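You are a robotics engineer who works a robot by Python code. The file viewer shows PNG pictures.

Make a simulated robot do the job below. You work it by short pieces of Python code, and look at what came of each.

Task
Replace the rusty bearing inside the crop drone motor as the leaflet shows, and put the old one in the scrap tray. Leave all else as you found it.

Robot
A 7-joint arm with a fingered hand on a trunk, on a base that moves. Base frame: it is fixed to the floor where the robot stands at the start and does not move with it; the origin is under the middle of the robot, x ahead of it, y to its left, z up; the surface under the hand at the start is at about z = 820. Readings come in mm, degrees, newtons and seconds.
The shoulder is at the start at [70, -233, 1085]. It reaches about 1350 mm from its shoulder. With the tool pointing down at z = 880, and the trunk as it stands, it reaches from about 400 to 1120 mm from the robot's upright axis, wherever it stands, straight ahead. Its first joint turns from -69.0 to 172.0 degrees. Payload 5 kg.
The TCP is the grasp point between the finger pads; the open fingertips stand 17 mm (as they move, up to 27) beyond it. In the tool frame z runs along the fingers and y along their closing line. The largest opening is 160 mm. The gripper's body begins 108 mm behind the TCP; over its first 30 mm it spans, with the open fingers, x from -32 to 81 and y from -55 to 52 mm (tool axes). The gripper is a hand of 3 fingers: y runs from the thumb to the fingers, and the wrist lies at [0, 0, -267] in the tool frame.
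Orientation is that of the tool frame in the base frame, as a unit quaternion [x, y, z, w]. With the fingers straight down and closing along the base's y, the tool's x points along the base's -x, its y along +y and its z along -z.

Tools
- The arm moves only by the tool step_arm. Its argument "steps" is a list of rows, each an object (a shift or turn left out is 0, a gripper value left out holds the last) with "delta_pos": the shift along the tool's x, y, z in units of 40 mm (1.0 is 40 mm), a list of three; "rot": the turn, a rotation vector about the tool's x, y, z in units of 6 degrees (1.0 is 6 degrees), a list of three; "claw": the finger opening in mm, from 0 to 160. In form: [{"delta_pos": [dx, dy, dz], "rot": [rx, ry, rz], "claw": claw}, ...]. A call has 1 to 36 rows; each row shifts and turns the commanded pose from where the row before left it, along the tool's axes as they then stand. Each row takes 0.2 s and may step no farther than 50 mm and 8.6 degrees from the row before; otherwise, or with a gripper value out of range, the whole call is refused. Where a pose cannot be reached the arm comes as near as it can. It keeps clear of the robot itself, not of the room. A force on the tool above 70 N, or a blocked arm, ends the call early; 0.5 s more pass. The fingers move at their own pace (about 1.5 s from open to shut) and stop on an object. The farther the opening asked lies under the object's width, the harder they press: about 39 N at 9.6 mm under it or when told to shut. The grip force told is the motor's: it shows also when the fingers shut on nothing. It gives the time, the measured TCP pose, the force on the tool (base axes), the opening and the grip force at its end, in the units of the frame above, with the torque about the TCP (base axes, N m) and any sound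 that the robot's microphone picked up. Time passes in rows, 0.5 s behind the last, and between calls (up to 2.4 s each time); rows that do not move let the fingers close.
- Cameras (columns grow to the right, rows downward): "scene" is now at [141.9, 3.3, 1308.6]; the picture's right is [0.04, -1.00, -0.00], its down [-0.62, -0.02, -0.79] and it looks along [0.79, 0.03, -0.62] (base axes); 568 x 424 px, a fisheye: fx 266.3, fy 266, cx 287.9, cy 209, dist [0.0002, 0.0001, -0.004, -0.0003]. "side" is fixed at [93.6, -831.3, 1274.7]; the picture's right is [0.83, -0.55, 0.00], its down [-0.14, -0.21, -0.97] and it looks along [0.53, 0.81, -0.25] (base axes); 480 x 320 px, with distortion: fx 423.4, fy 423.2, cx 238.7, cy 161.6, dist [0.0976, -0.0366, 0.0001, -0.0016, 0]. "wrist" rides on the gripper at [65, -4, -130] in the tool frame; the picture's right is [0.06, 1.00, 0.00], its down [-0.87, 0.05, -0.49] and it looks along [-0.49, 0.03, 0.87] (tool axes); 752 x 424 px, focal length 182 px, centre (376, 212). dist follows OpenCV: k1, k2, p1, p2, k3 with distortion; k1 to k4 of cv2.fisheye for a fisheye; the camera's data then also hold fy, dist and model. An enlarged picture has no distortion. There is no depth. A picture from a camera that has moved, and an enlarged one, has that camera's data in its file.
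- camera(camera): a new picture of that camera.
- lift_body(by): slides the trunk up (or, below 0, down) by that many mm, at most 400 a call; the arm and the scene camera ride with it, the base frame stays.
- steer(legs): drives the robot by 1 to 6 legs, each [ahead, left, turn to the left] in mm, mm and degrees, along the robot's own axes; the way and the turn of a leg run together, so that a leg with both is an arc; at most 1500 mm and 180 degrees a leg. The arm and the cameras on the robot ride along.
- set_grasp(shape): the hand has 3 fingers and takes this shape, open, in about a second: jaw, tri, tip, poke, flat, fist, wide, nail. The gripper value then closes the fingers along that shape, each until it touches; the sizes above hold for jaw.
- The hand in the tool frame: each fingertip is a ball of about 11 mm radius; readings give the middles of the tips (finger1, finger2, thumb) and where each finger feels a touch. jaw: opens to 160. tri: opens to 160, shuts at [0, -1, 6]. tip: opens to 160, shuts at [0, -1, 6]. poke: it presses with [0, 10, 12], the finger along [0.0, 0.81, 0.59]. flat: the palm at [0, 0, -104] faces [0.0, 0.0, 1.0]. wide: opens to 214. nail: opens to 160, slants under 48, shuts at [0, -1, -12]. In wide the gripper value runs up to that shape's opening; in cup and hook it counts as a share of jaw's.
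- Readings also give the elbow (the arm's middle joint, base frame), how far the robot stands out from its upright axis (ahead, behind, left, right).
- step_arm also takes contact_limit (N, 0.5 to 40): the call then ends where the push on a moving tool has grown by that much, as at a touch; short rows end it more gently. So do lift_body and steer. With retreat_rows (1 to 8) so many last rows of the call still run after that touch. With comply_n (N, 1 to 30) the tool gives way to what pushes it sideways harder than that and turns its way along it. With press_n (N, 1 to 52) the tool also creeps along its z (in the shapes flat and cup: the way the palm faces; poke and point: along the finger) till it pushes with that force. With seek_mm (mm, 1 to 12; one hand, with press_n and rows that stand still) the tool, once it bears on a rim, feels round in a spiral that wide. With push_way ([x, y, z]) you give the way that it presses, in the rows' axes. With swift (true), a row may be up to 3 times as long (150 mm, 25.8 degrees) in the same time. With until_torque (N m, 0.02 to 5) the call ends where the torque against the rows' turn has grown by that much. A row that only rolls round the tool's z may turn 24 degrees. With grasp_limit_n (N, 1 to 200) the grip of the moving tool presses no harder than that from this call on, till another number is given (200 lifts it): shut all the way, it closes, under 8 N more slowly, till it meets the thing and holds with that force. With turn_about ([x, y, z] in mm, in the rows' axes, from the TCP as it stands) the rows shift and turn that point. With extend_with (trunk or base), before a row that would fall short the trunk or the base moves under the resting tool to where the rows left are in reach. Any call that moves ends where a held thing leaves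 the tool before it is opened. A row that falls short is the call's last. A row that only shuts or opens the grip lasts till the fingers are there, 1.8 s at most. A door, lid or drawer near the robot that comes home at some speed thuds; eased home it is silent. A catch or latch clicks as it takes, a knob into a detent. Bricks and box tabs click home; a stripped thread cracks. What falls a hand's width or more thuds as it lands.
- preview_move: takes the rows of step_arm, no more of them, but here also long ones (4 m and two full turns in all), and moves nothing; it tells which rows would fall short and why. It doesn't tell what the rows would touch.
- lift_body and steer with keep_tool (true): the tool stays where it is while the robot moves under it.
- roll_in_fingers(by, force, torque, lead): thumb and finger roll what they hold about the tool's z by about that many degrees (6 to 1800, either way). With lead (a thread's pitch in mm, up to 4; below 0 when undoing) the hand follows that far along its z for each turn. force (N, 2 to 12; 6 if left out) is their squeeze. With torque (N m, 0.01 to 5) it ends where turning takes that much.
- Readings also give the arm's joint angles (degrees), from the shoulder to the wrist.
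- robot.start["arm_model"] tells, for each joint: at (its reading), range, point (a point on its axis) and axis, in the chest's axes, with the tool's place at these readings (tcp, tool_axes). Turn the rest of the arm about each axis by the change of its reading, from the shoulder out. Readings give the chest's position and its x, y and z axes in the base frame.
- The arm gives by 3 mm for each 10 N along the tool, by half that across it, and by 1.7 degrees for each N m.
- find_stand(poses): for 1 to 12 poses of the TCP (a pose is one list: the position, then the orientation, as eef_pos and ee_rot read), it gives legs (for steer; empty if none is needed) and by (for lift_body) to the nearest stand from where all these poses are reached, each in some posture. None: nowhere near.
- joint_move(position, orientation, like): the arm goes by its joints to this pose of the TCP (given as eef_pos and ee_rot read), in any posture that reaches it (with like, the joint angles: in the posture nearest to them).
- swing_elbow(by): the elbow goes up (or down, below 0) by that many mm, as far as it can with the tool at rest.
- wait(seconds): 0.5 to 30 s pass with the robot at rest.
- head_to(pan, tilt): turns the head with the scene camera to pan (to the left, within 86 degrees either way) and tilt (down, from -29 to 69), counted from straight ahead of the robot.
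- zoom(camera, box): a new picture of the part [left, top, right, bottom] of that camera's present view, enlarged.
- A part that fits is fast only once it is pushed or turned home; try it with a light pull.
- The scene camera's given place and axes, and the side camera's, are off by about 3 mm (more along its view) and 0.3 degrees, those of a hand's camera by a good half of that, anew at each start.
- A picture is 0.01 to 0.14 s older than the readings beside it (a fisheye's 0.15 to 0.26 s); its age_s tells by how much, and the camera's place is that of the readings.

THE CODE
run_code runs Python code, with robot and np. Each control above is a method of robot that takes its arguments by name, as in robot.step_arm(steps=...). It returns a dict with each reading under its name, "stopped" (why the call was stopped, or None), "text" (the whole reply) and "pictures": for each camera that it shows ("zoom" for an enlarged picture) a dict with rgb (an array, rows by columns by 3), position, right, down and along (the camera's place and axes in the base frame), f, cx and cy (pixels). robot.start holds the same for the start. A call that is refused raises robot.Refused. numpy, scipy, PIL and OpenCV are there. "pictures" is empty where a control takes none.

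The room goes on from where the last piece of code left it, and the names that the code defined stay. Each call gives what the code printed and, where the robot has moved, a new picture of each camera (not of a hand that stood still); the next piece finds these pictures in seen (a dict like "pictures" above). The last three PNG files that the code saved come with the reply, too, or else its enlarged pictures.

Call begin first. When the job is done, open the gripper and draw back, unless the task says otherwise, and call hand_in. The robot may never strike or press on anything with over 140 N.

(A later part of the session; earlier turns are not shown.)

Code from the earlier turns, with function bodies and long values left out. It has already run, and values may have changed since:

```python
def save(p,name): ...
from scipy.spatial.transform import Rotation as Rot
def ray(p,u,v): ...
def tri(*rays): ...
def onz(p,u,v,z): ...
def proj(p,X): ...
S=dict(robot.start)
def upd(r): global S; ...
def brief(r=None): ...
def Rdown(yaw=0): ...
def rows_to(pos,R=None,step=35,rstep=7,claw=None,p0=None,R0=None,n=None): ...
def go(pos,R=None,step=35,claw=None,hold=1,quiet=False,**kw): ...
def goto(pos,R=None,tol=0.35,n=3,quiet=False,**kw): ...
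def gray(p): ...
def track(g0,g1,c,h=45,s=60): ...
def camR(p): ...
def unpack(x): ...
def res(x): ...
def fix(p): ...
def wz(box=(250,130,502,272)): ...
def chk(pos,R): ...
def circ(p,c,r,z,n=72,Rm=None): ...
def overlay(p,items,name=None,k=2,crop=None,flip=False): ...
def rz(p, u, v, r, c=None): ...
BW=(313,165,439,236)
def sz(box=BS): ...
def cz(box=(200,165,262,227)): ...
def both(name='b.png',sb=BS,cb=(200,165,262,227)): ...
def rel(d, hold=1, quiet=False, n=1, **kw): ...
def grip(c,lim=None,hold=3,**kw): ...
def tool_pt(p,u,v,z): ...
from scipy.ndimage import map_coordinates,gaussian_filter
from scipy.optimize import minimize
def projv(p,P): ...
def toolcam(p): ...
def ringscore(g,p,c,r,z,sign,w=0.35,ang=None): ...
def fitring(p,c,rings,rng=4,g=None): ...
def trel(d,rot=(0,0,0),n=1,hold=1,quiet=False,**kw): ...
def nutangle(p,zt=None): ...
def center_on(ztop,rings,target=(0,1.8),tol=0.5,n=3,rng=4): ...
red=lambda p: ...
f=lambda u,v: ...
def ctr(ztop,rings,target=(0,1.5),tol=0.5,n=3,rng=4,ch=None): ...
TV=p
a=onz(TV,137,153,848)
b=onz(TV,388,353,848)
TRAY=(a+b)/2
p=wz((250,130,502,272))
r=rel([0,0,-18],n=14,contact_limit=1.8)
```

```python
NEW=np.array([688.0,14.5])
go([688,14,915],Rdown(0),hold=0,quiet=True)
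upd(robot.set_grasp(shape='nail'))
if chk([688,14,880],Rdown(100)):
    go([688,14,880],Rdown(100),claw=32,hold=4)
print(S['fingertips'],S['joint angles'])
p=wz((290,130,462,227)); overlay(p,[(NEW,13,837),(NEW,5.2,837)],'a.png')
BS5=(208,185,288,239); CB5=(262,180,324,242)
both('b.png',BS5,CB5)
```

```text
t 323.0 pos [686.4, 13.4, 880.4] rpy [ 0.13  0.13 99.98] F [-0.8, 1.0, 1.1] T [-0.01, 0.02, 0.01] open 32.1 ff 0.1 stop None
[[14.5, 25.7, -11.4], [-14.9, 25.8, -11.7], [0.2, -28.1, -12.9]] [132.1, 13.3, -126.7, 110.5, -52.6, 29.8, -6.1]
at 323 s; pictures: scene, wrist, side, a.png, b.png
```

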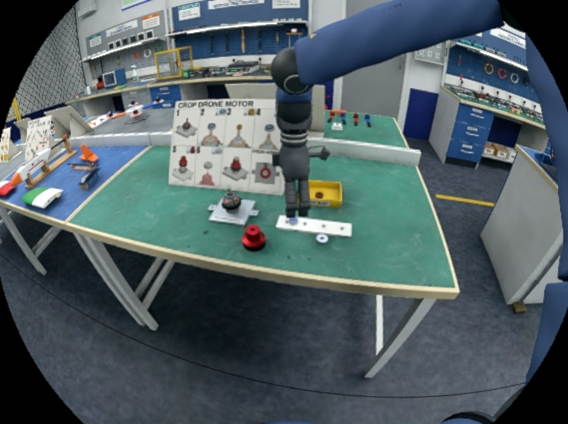

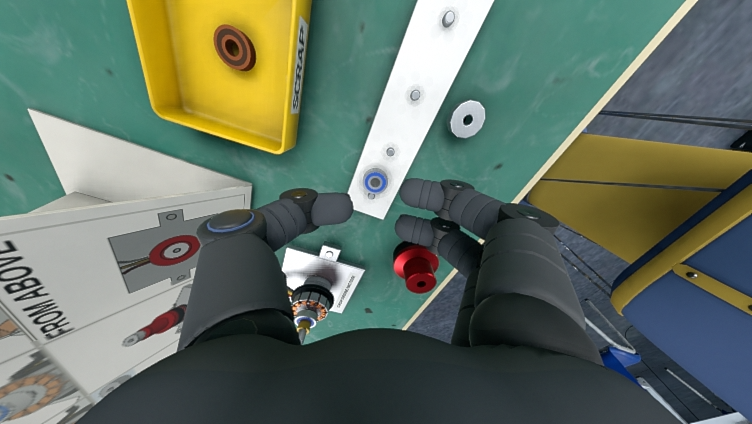

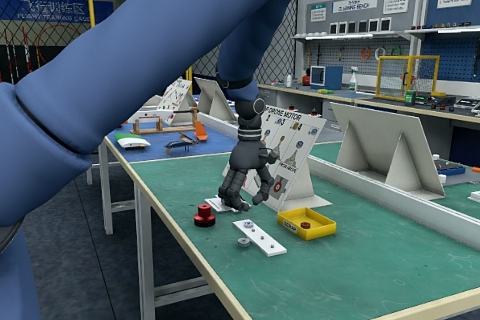

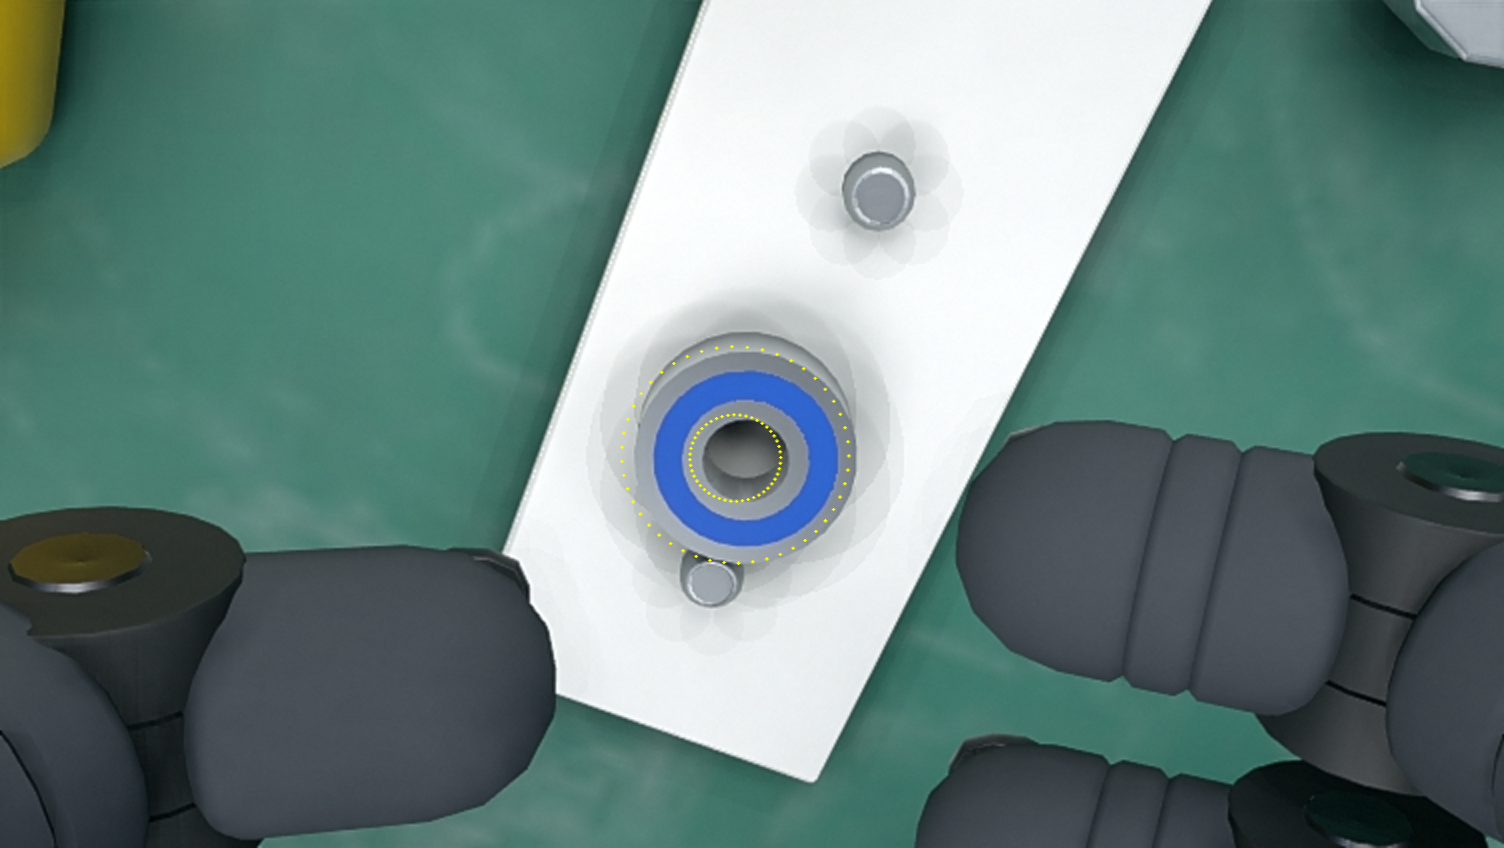

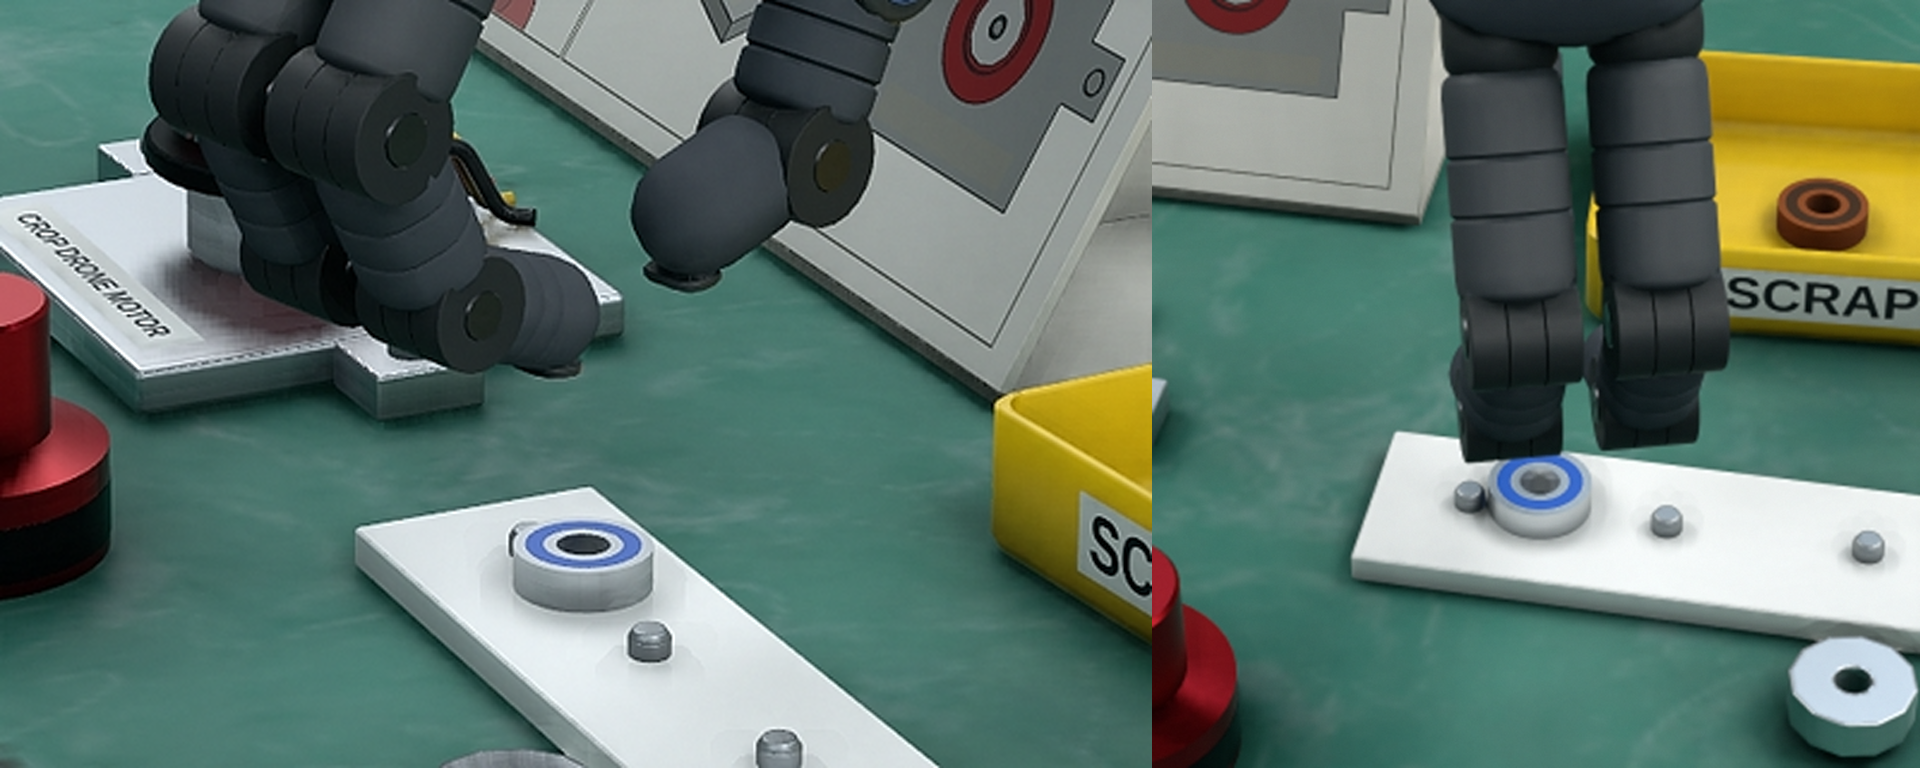

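```python
blue=lambda p:(p['rgb'][...,2].astype(np.float32)-p['rgb'][...,0].astype(np.float32))
BR=[(10.6,0,-1),(7.3,0,1)]
grip(27,hold=1)
q,c,zt=ctr(835.5,BR,ch=blue,tol=0.8,n=2,rng=5)
rel([0,0,-38],n=5,hold=2,contact_limit=2.5)
q,c,zt=ctr(835.5,BR,ch=blue,tol=0.6,n=4); brief(); print(S['fingertips'])
overlay(q,[(c,13,zt),(c,10.6,zt),(c,7.3,zt)],'a.png'); both('b.png',BS5,CB5)
```

```text
t 324.1 pos [686.4, 13.4, 880.4] rpy [ 0.13  0.13 99.82] F [-0.1, -0.4, -0.2] T [-0.02, 0.01, 0.02] open 27.6 ff 0.0 stop None
   mean [0.14, 0.14, 0.13] [[14.9, 24.3, -13.2], [-15.3, 24.3, -12.8], [0.3, -25.9, -13.3]] []
  centre [-1.64 -0.59] 20.1 z 880.4
  centre [-1.12  1.79] 20.0 z 881.3
t 326.7 pos [688.5, 16.5, 840.8] rpy [ 0.13  0.13 99.82] F [0.5, -0.4, 0.1] T [0.0, 0.0, 0.02] open 26.6 ff 0.0 stop None
   mean [-0.38, -0.06, -0.04]
  centre [0.78 2.4 ] 20.2 z 840.8
  centre [-0.53  0.46] 19.6 z 840.7
  centre [-1.05  2.09] 19.5 z 841.7
  centre [1.28 1.  ] 19.5 z 841.0
t 328.5 pos [687.0, 17.3, 841.0] rpy [ 0.13  0.13 99.82] F [0.1, -0.4, -0.3] T [0.01, -0.01, -0.01] open 26.6 ff 0.0 stop None
[[14.8, 23.7, -11.0], [-15.0, 24.0, -11.2], [0.3, -25.9, -13.3]]
at 329 s; pictures: scene, wrist, side, a.png, b.png
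```

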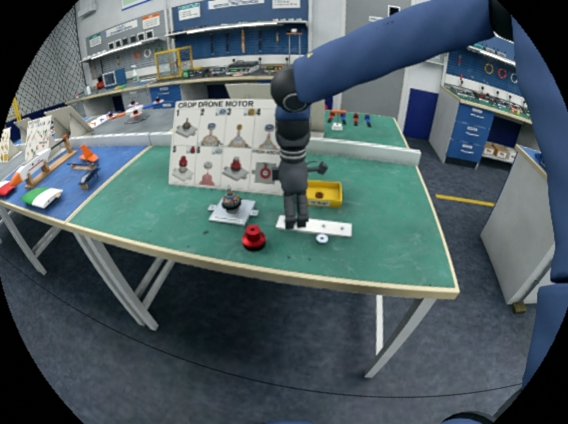

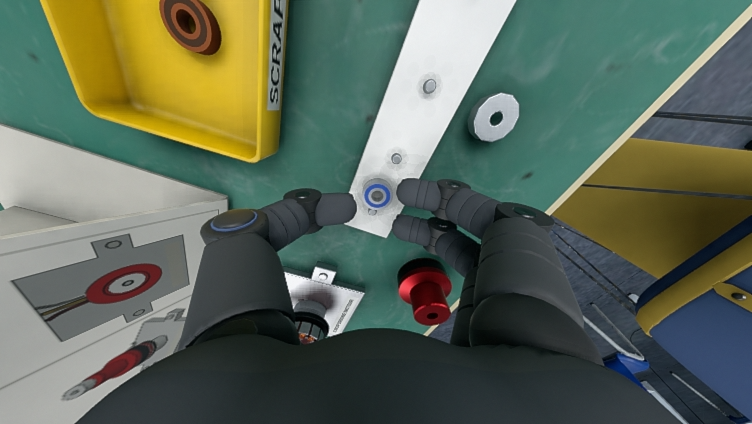

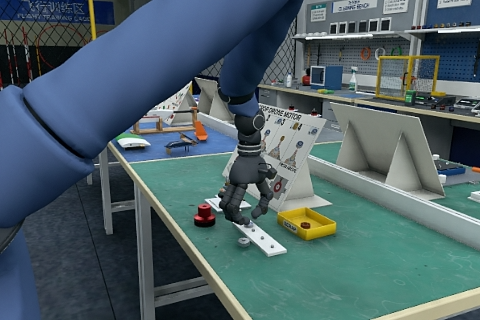

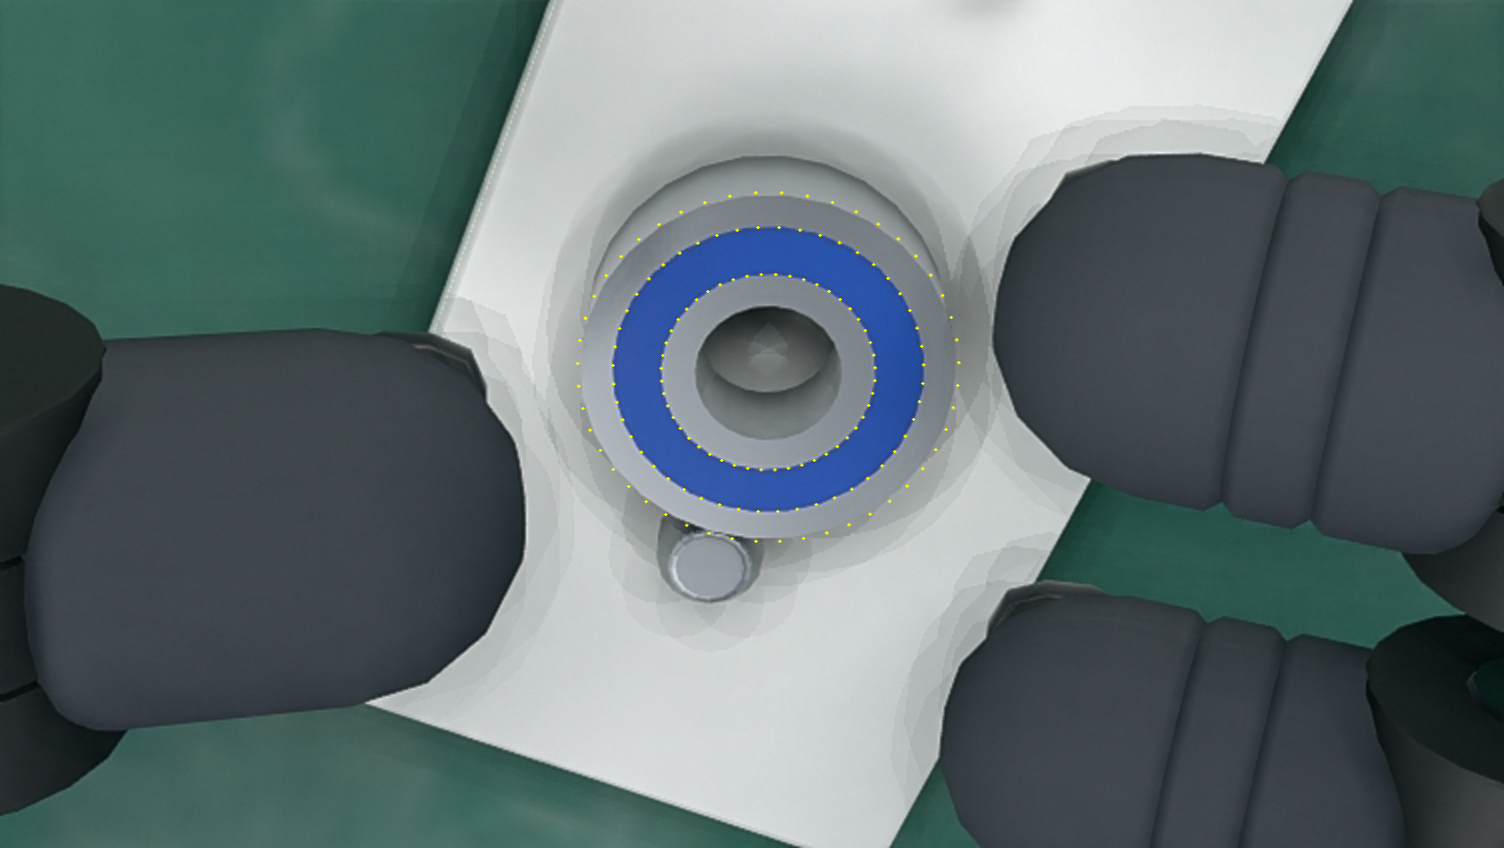

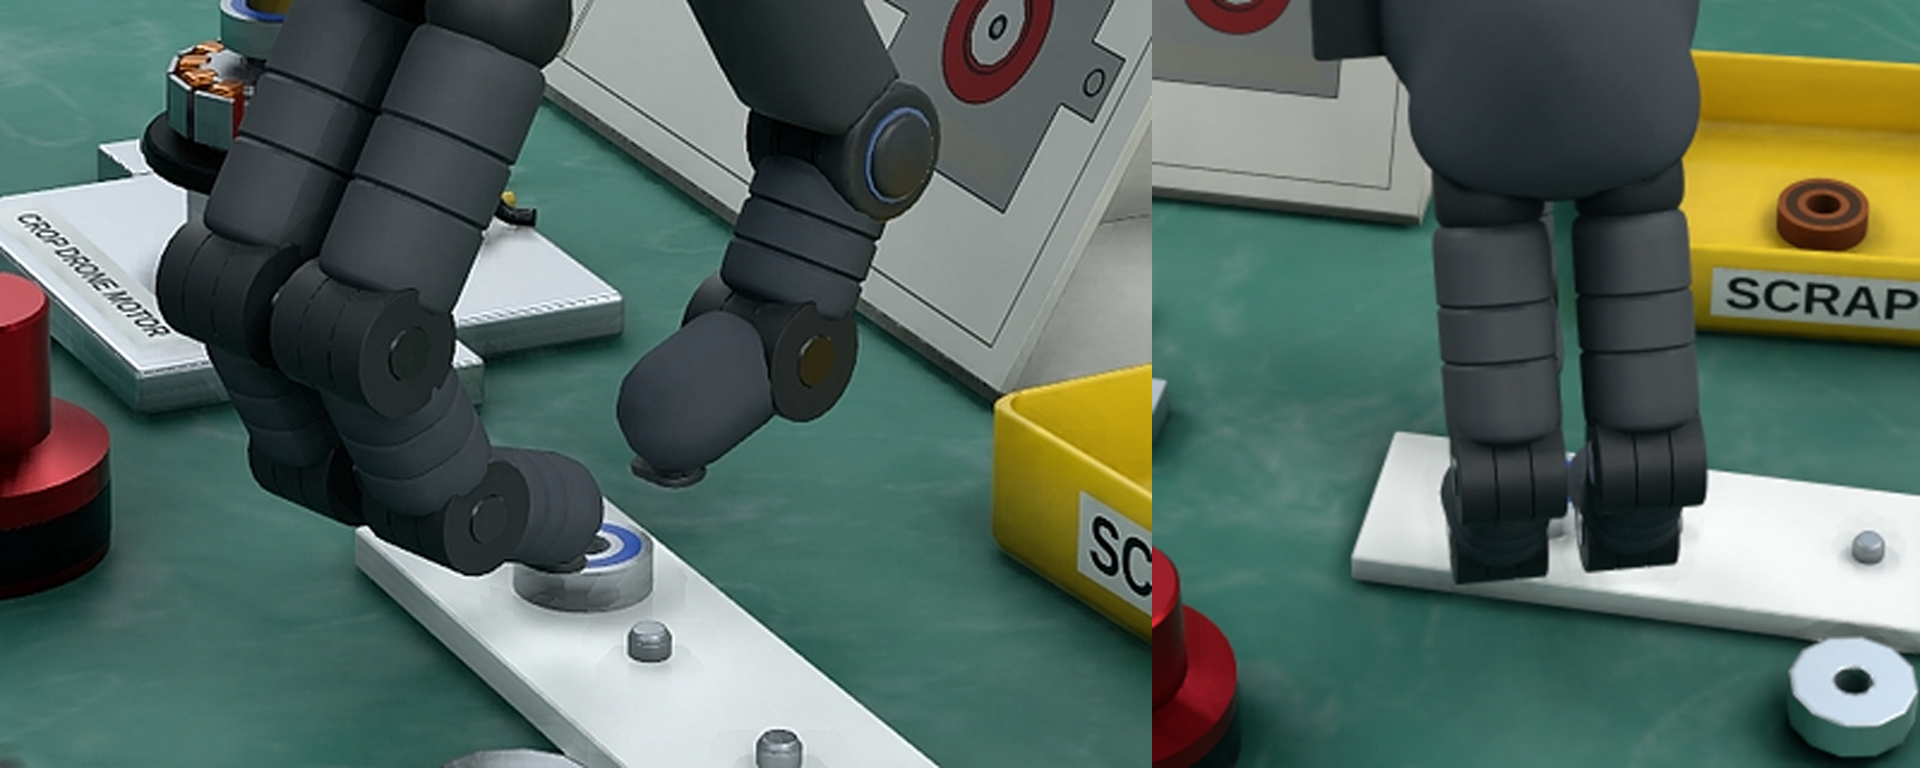

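```python
trel([0.8,-0.2,0],hold=1)
r=rel([0,0,-17],n=14,hold=1,contact_limit=1.8); print(r.get('touch'),S['fingertips'])
p=wz(BW); q=toolcam(p); zt=S['eef_pos'][2]-835.5
c,s=fitring(q,(0,1.5),[(rr[0],zt+rr[1],rr[2]) for rr in BR],g=blue(p)); print(c,s,zt)
overlay(q,[(c,13,zt),(c,10.6,zt),(c,7.3,zt)],'a.png'); both('b.png',BS5,CB5)
```

```text
t 329.0 pos [688.5, 15.9, 841.9] rpy [ 0.13  0.13 99.82] F [1.2, -0.3, 0.4] T [0.0, -0.03, -0.03] open 26.6 ff 0.0 stop None
   mean None
t 332.3 pos [686.7, 15.2, 828.1] rpy [ 0.13  0.13 99.82] F [-0.1, 0.4, 0.4] T [0.0, 0.0, 0.0] open 26.6 ff 0.0 stop stopped in row 14: the force on the tool changed by as much as was asked; the commanded pose now lies on the row's line, as far along as the tool got
   mean None
[None, [-14.7, 17.1, -0.8], None] [[15.1, 23.1, -12.4], [-15.3, 25.2, -11.8], [0.3, -25.9, -13.3]]
[-0.52  1.18] 19.541847229003906 -7.399999999999977
at 332 s; pictures: scene, wrist, side, a.png, b.png
```

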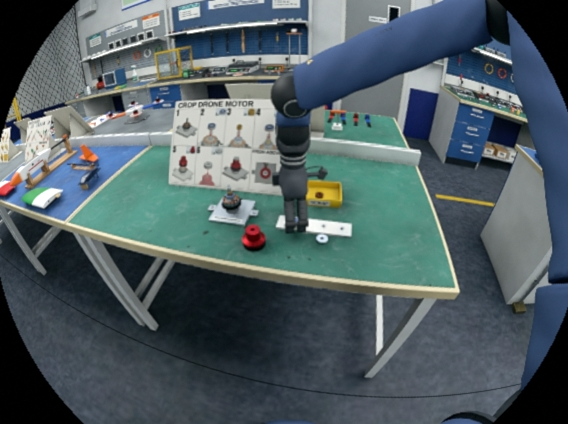

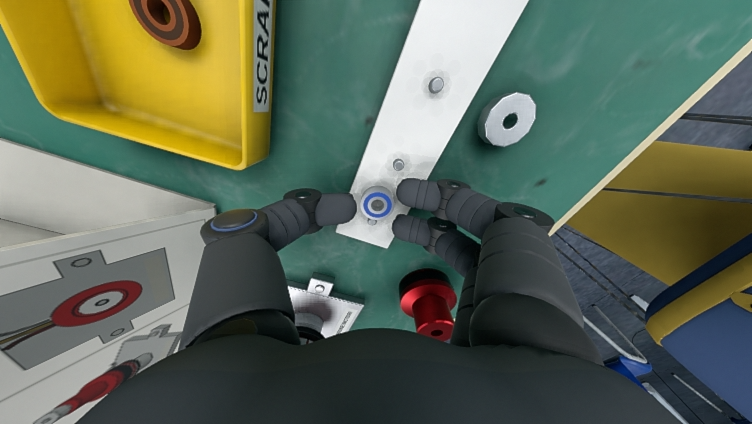

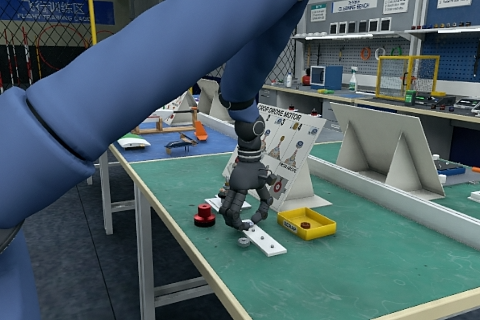

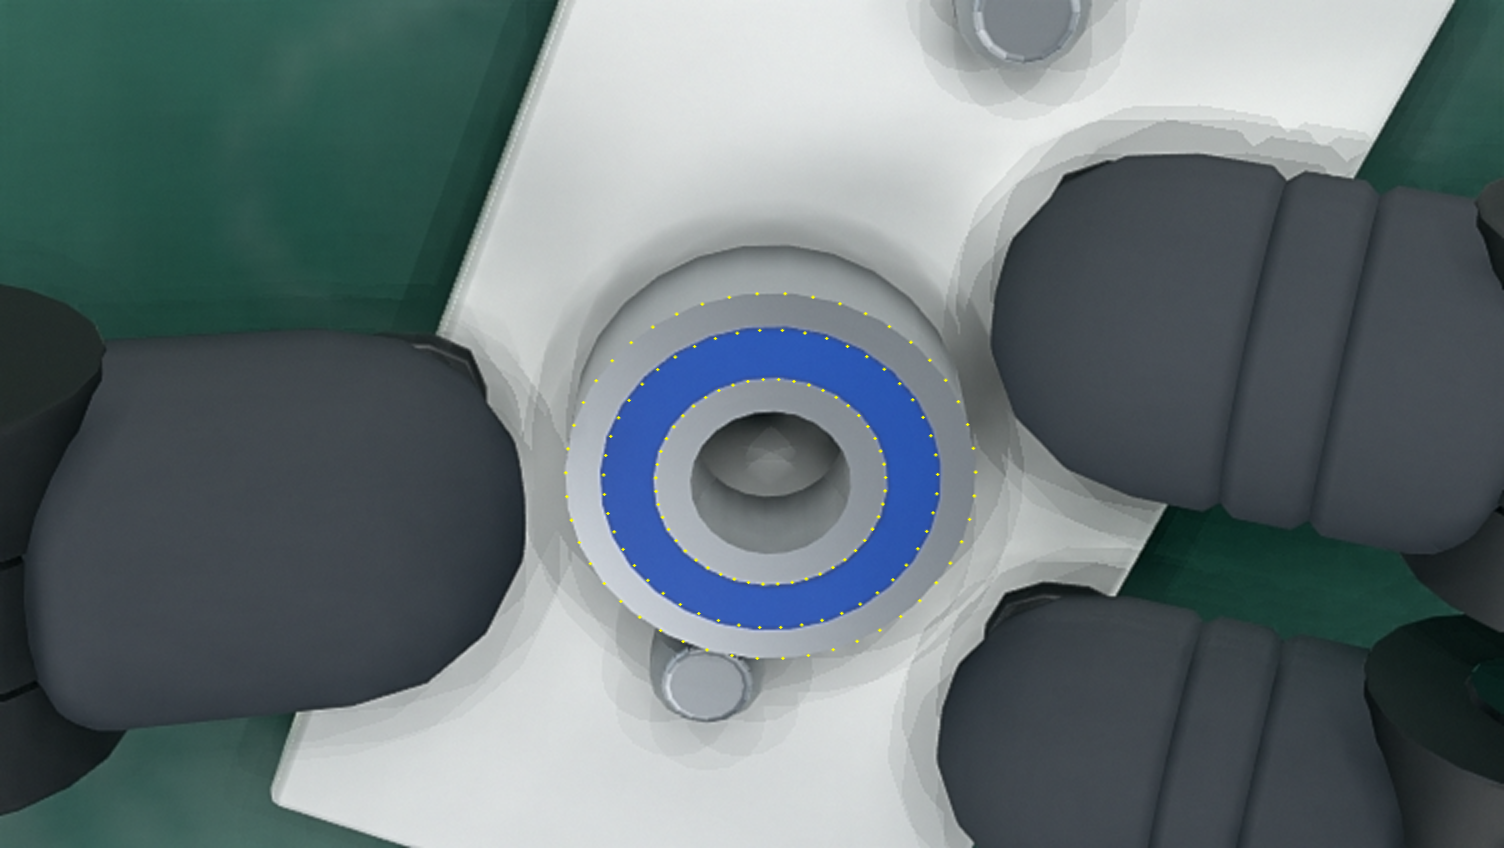

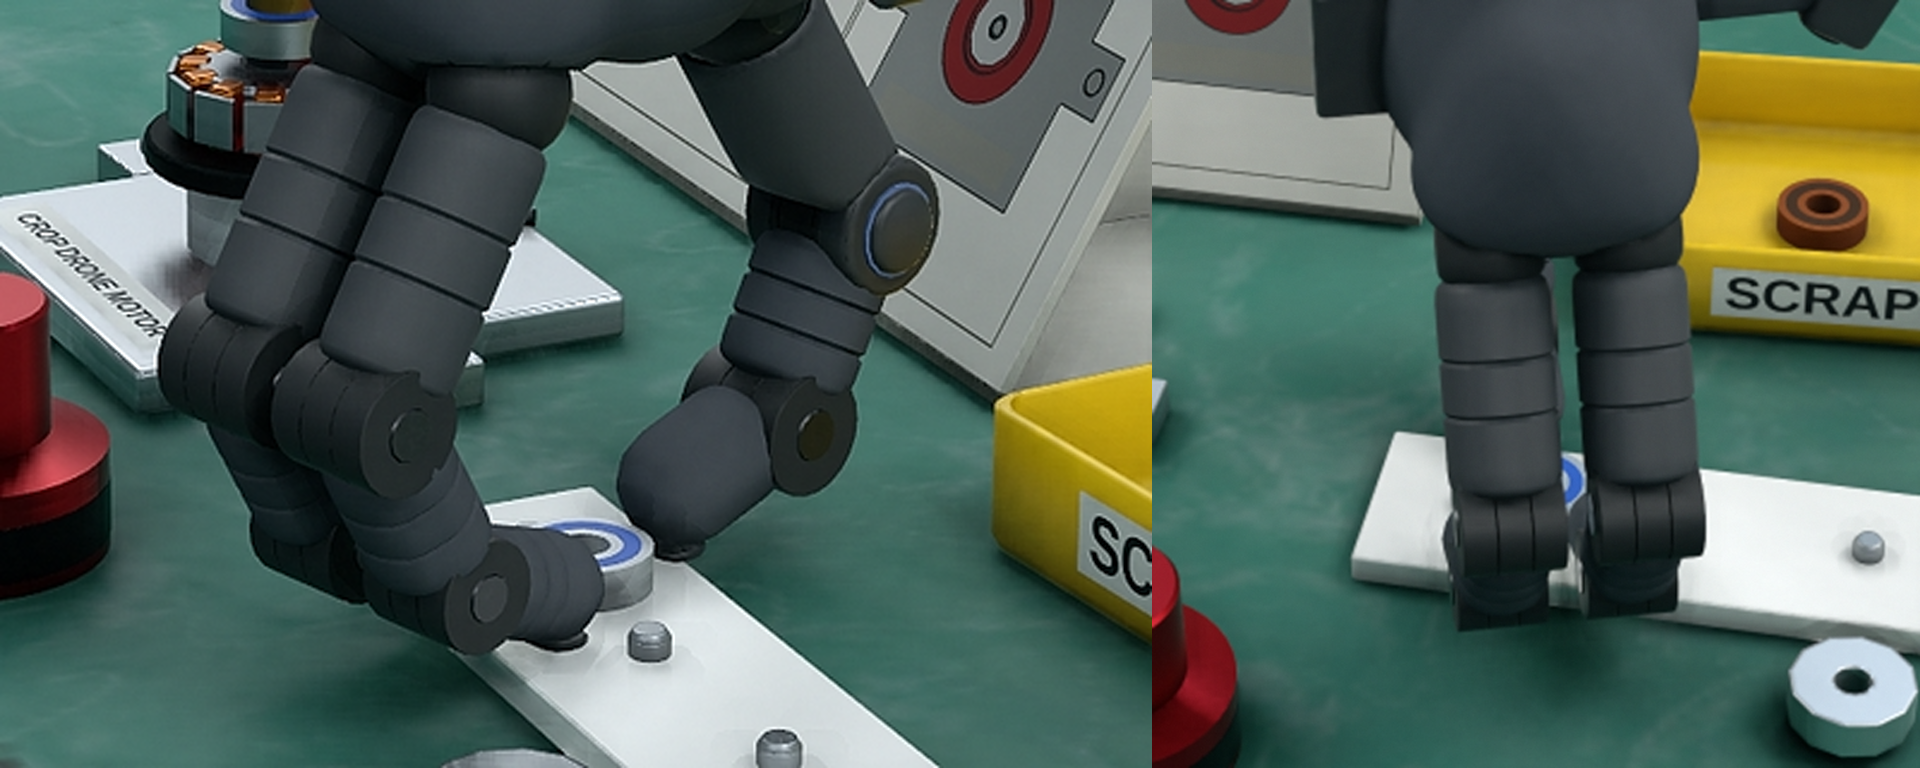

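```python
r=upd(robot.step_arm(steps=[{}]*4,press_n=2.5)); brief(); print(r.get('touch'))
r=upd(robot.step_arm(steps=[{'claw':0}]+[{}]*5,press_n=2.5,grasp_limit_n=5)); brief(); print(r.get('touch'),r['fingertips'],r.get('mean force'))
p=wz(BW); q=toolcam(p); zt=-8.8
c,s=fitring(q,(0,1.5),[(rr[0],zt+rr[1],rr[2]) for rr in BR],g=blue(p)); print(c,s,zt)
overlay(q,[(c,13,zt),(c,10.6,zt),(c,7.3,zt)],'a.png'); both('b.png',BS5,CB5)
```

```text
t 333.5 pos [686.7, 15.3, 827.8] rpy [ 0.13  0.13 99.82] F [0.5, 0.2, 3.0] T [0.03, 0.01, 0.02] open 27.4 ff 0.1 stop None
[[14.6, 18.4, -0.5], [-15.6, 18.1, -1.4], [-1.7, -21.8, -1.6]]
t 335.2 pos [686.2, 16.2, 825.6] rpy [ 0.13  0.13 99.82] F [-0.9, -0.6, 3.2] T [-0.02, -0.02, 0.01] open 14.6 ff 4.6 stop None
[[11.9, 15.8, -4.1], [-8.0, 8.9, -9.8], [1.0, -13.5, -7.8]] [[15.0, 19.3, -12.0], [-14.6, 12.8, -11.6], [-0.3, -21.0, -13.6]] [0.02, -0.03, 2.38]
[1.27 1.04] 18.81766700744629 -8.8
at 335 s; pictures: scene, wrist, side, a.png, b.png
```

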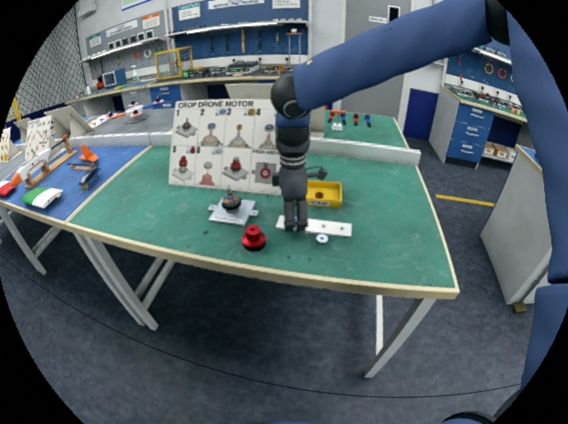

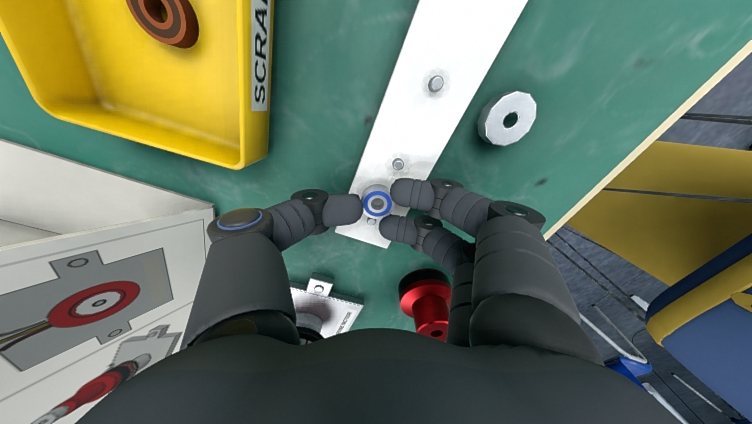

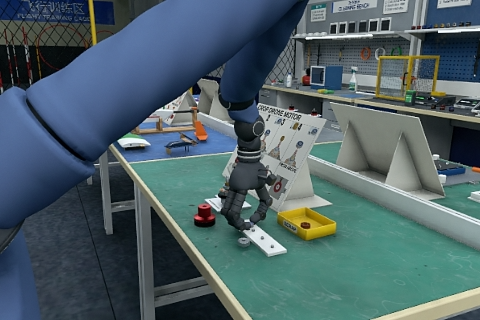

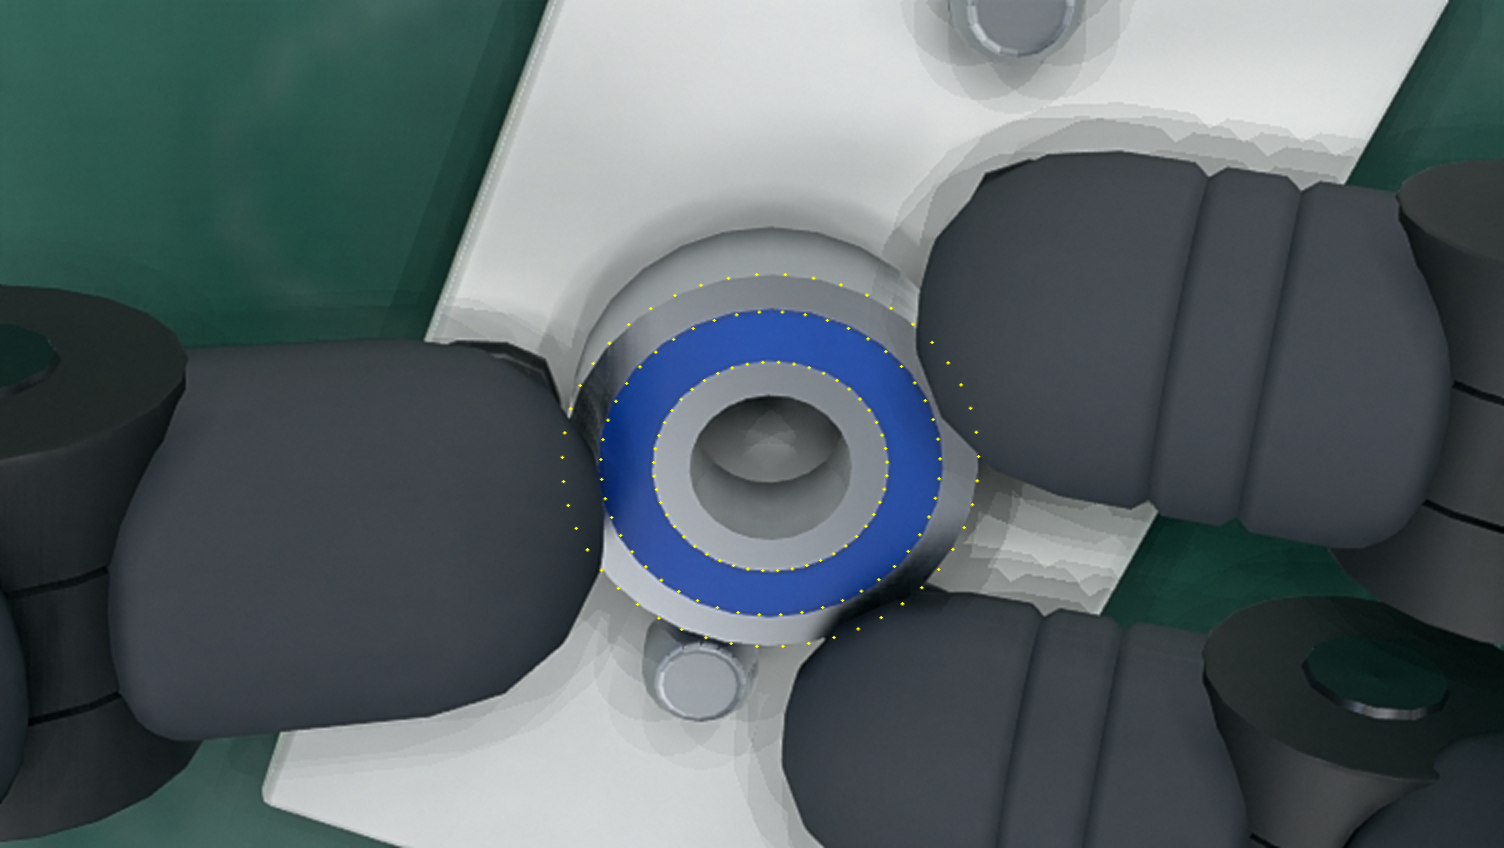

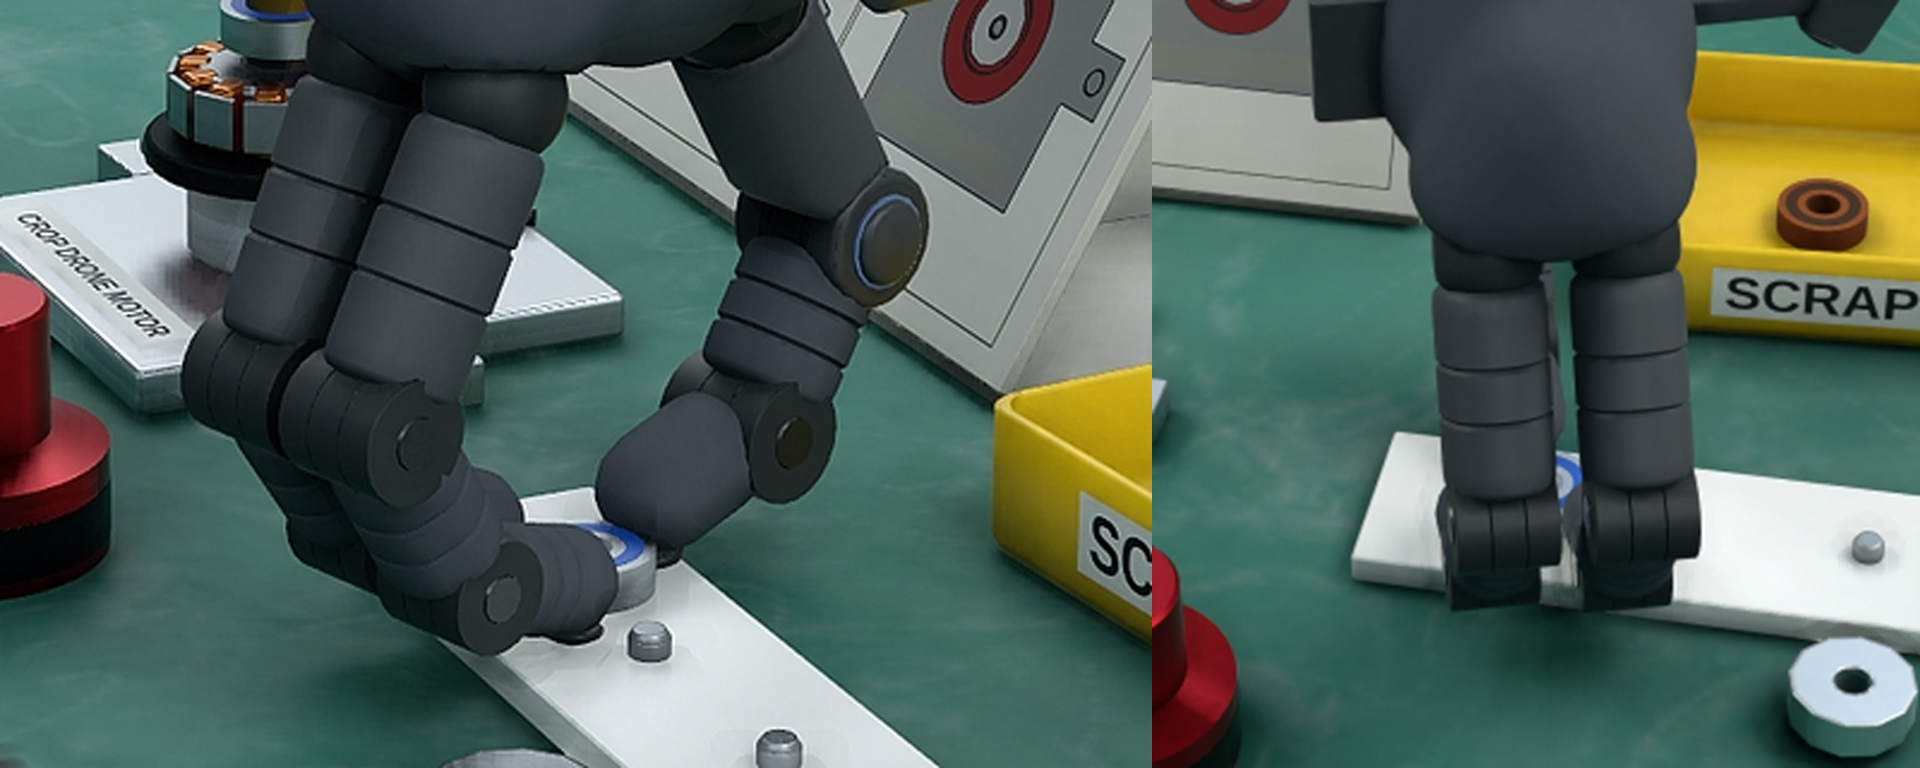

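```python
r=rel([0,0,9],n=3,hold=4); print(r.get('touch'),r['fingertips'])
def fitpose(p,c0,z0,ch=blue,rings=((10.65,-1),(7.3,1))):
    q=toolcam(p); g=gaussian_filter(ch(p),1.0); a=np.linspace(0,2*np.pi,120,endpoint=False); u=np.stack([np.cos(a),np.sin(a),0*a],1)
    def f(x):
        Rm=Rot.from_rotvec([x[3],x[4],0],degrees=True); U=Rm.apply(u); s=0
        for r_,sg in rings:
            A=projv(q,x[:3]+U*(r_+.25)); B=projv(q,x[:3]+U*(r_-.25))
            d=sg*(map_coordinates(g,A[:,::-1].T,order=1)-map_coordinates(g,B[:,::-1].T,order=1)); s+=np.mean(np.sign(d)*np.sqrt(np.abs(d)))
        return -s
    c,_=fitring(q,c0,[(r_,z0,sg) for r_,sg in rings],g=ch(p))
    x0=np.array([c[0],c[1],z0,0,0])
    s=minimize(f,x0,method='Nelder-Mead',options=dict(maxiter=1500,xatol=0.01,fatol=1e-4,initial_simplex=np.vstack([x0,x0+np.diag([.3,.3,1,4,4])])))
    return s.x,-s.fun
p=wz(BW); print(fitpose(p,(0,1.5),-8.8)); overlay(p,[],'a.png'); both('b.png',BS5,CB5)
```

```text
t 336.8 pos [687.0, 15.0, 833.7] rpy [ 0.13  0.13 99.82] F [-0.1, 0.1, -0.1] T [-0.05, 0.01, -0.01] open 13.3 ff 3.4 stop None
   mean [-0.07, 0.26, -0.01]
[[8.7, 12.5, -3.6], [-9.1, 6.6, -4.7], [1.4, -11.3, -8.9]] [[14.6, 19.1, -11.1], [-14.6, 12.8, -11.6], [0.4, -20.9, -12.3]]
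(array([ 1.75,  0.93, -8.6 , -0.1 , -1.36]), np.float64(17.46546745300293))
at 337 s; pictures: scene, wrist, side, a.png, b.png
```

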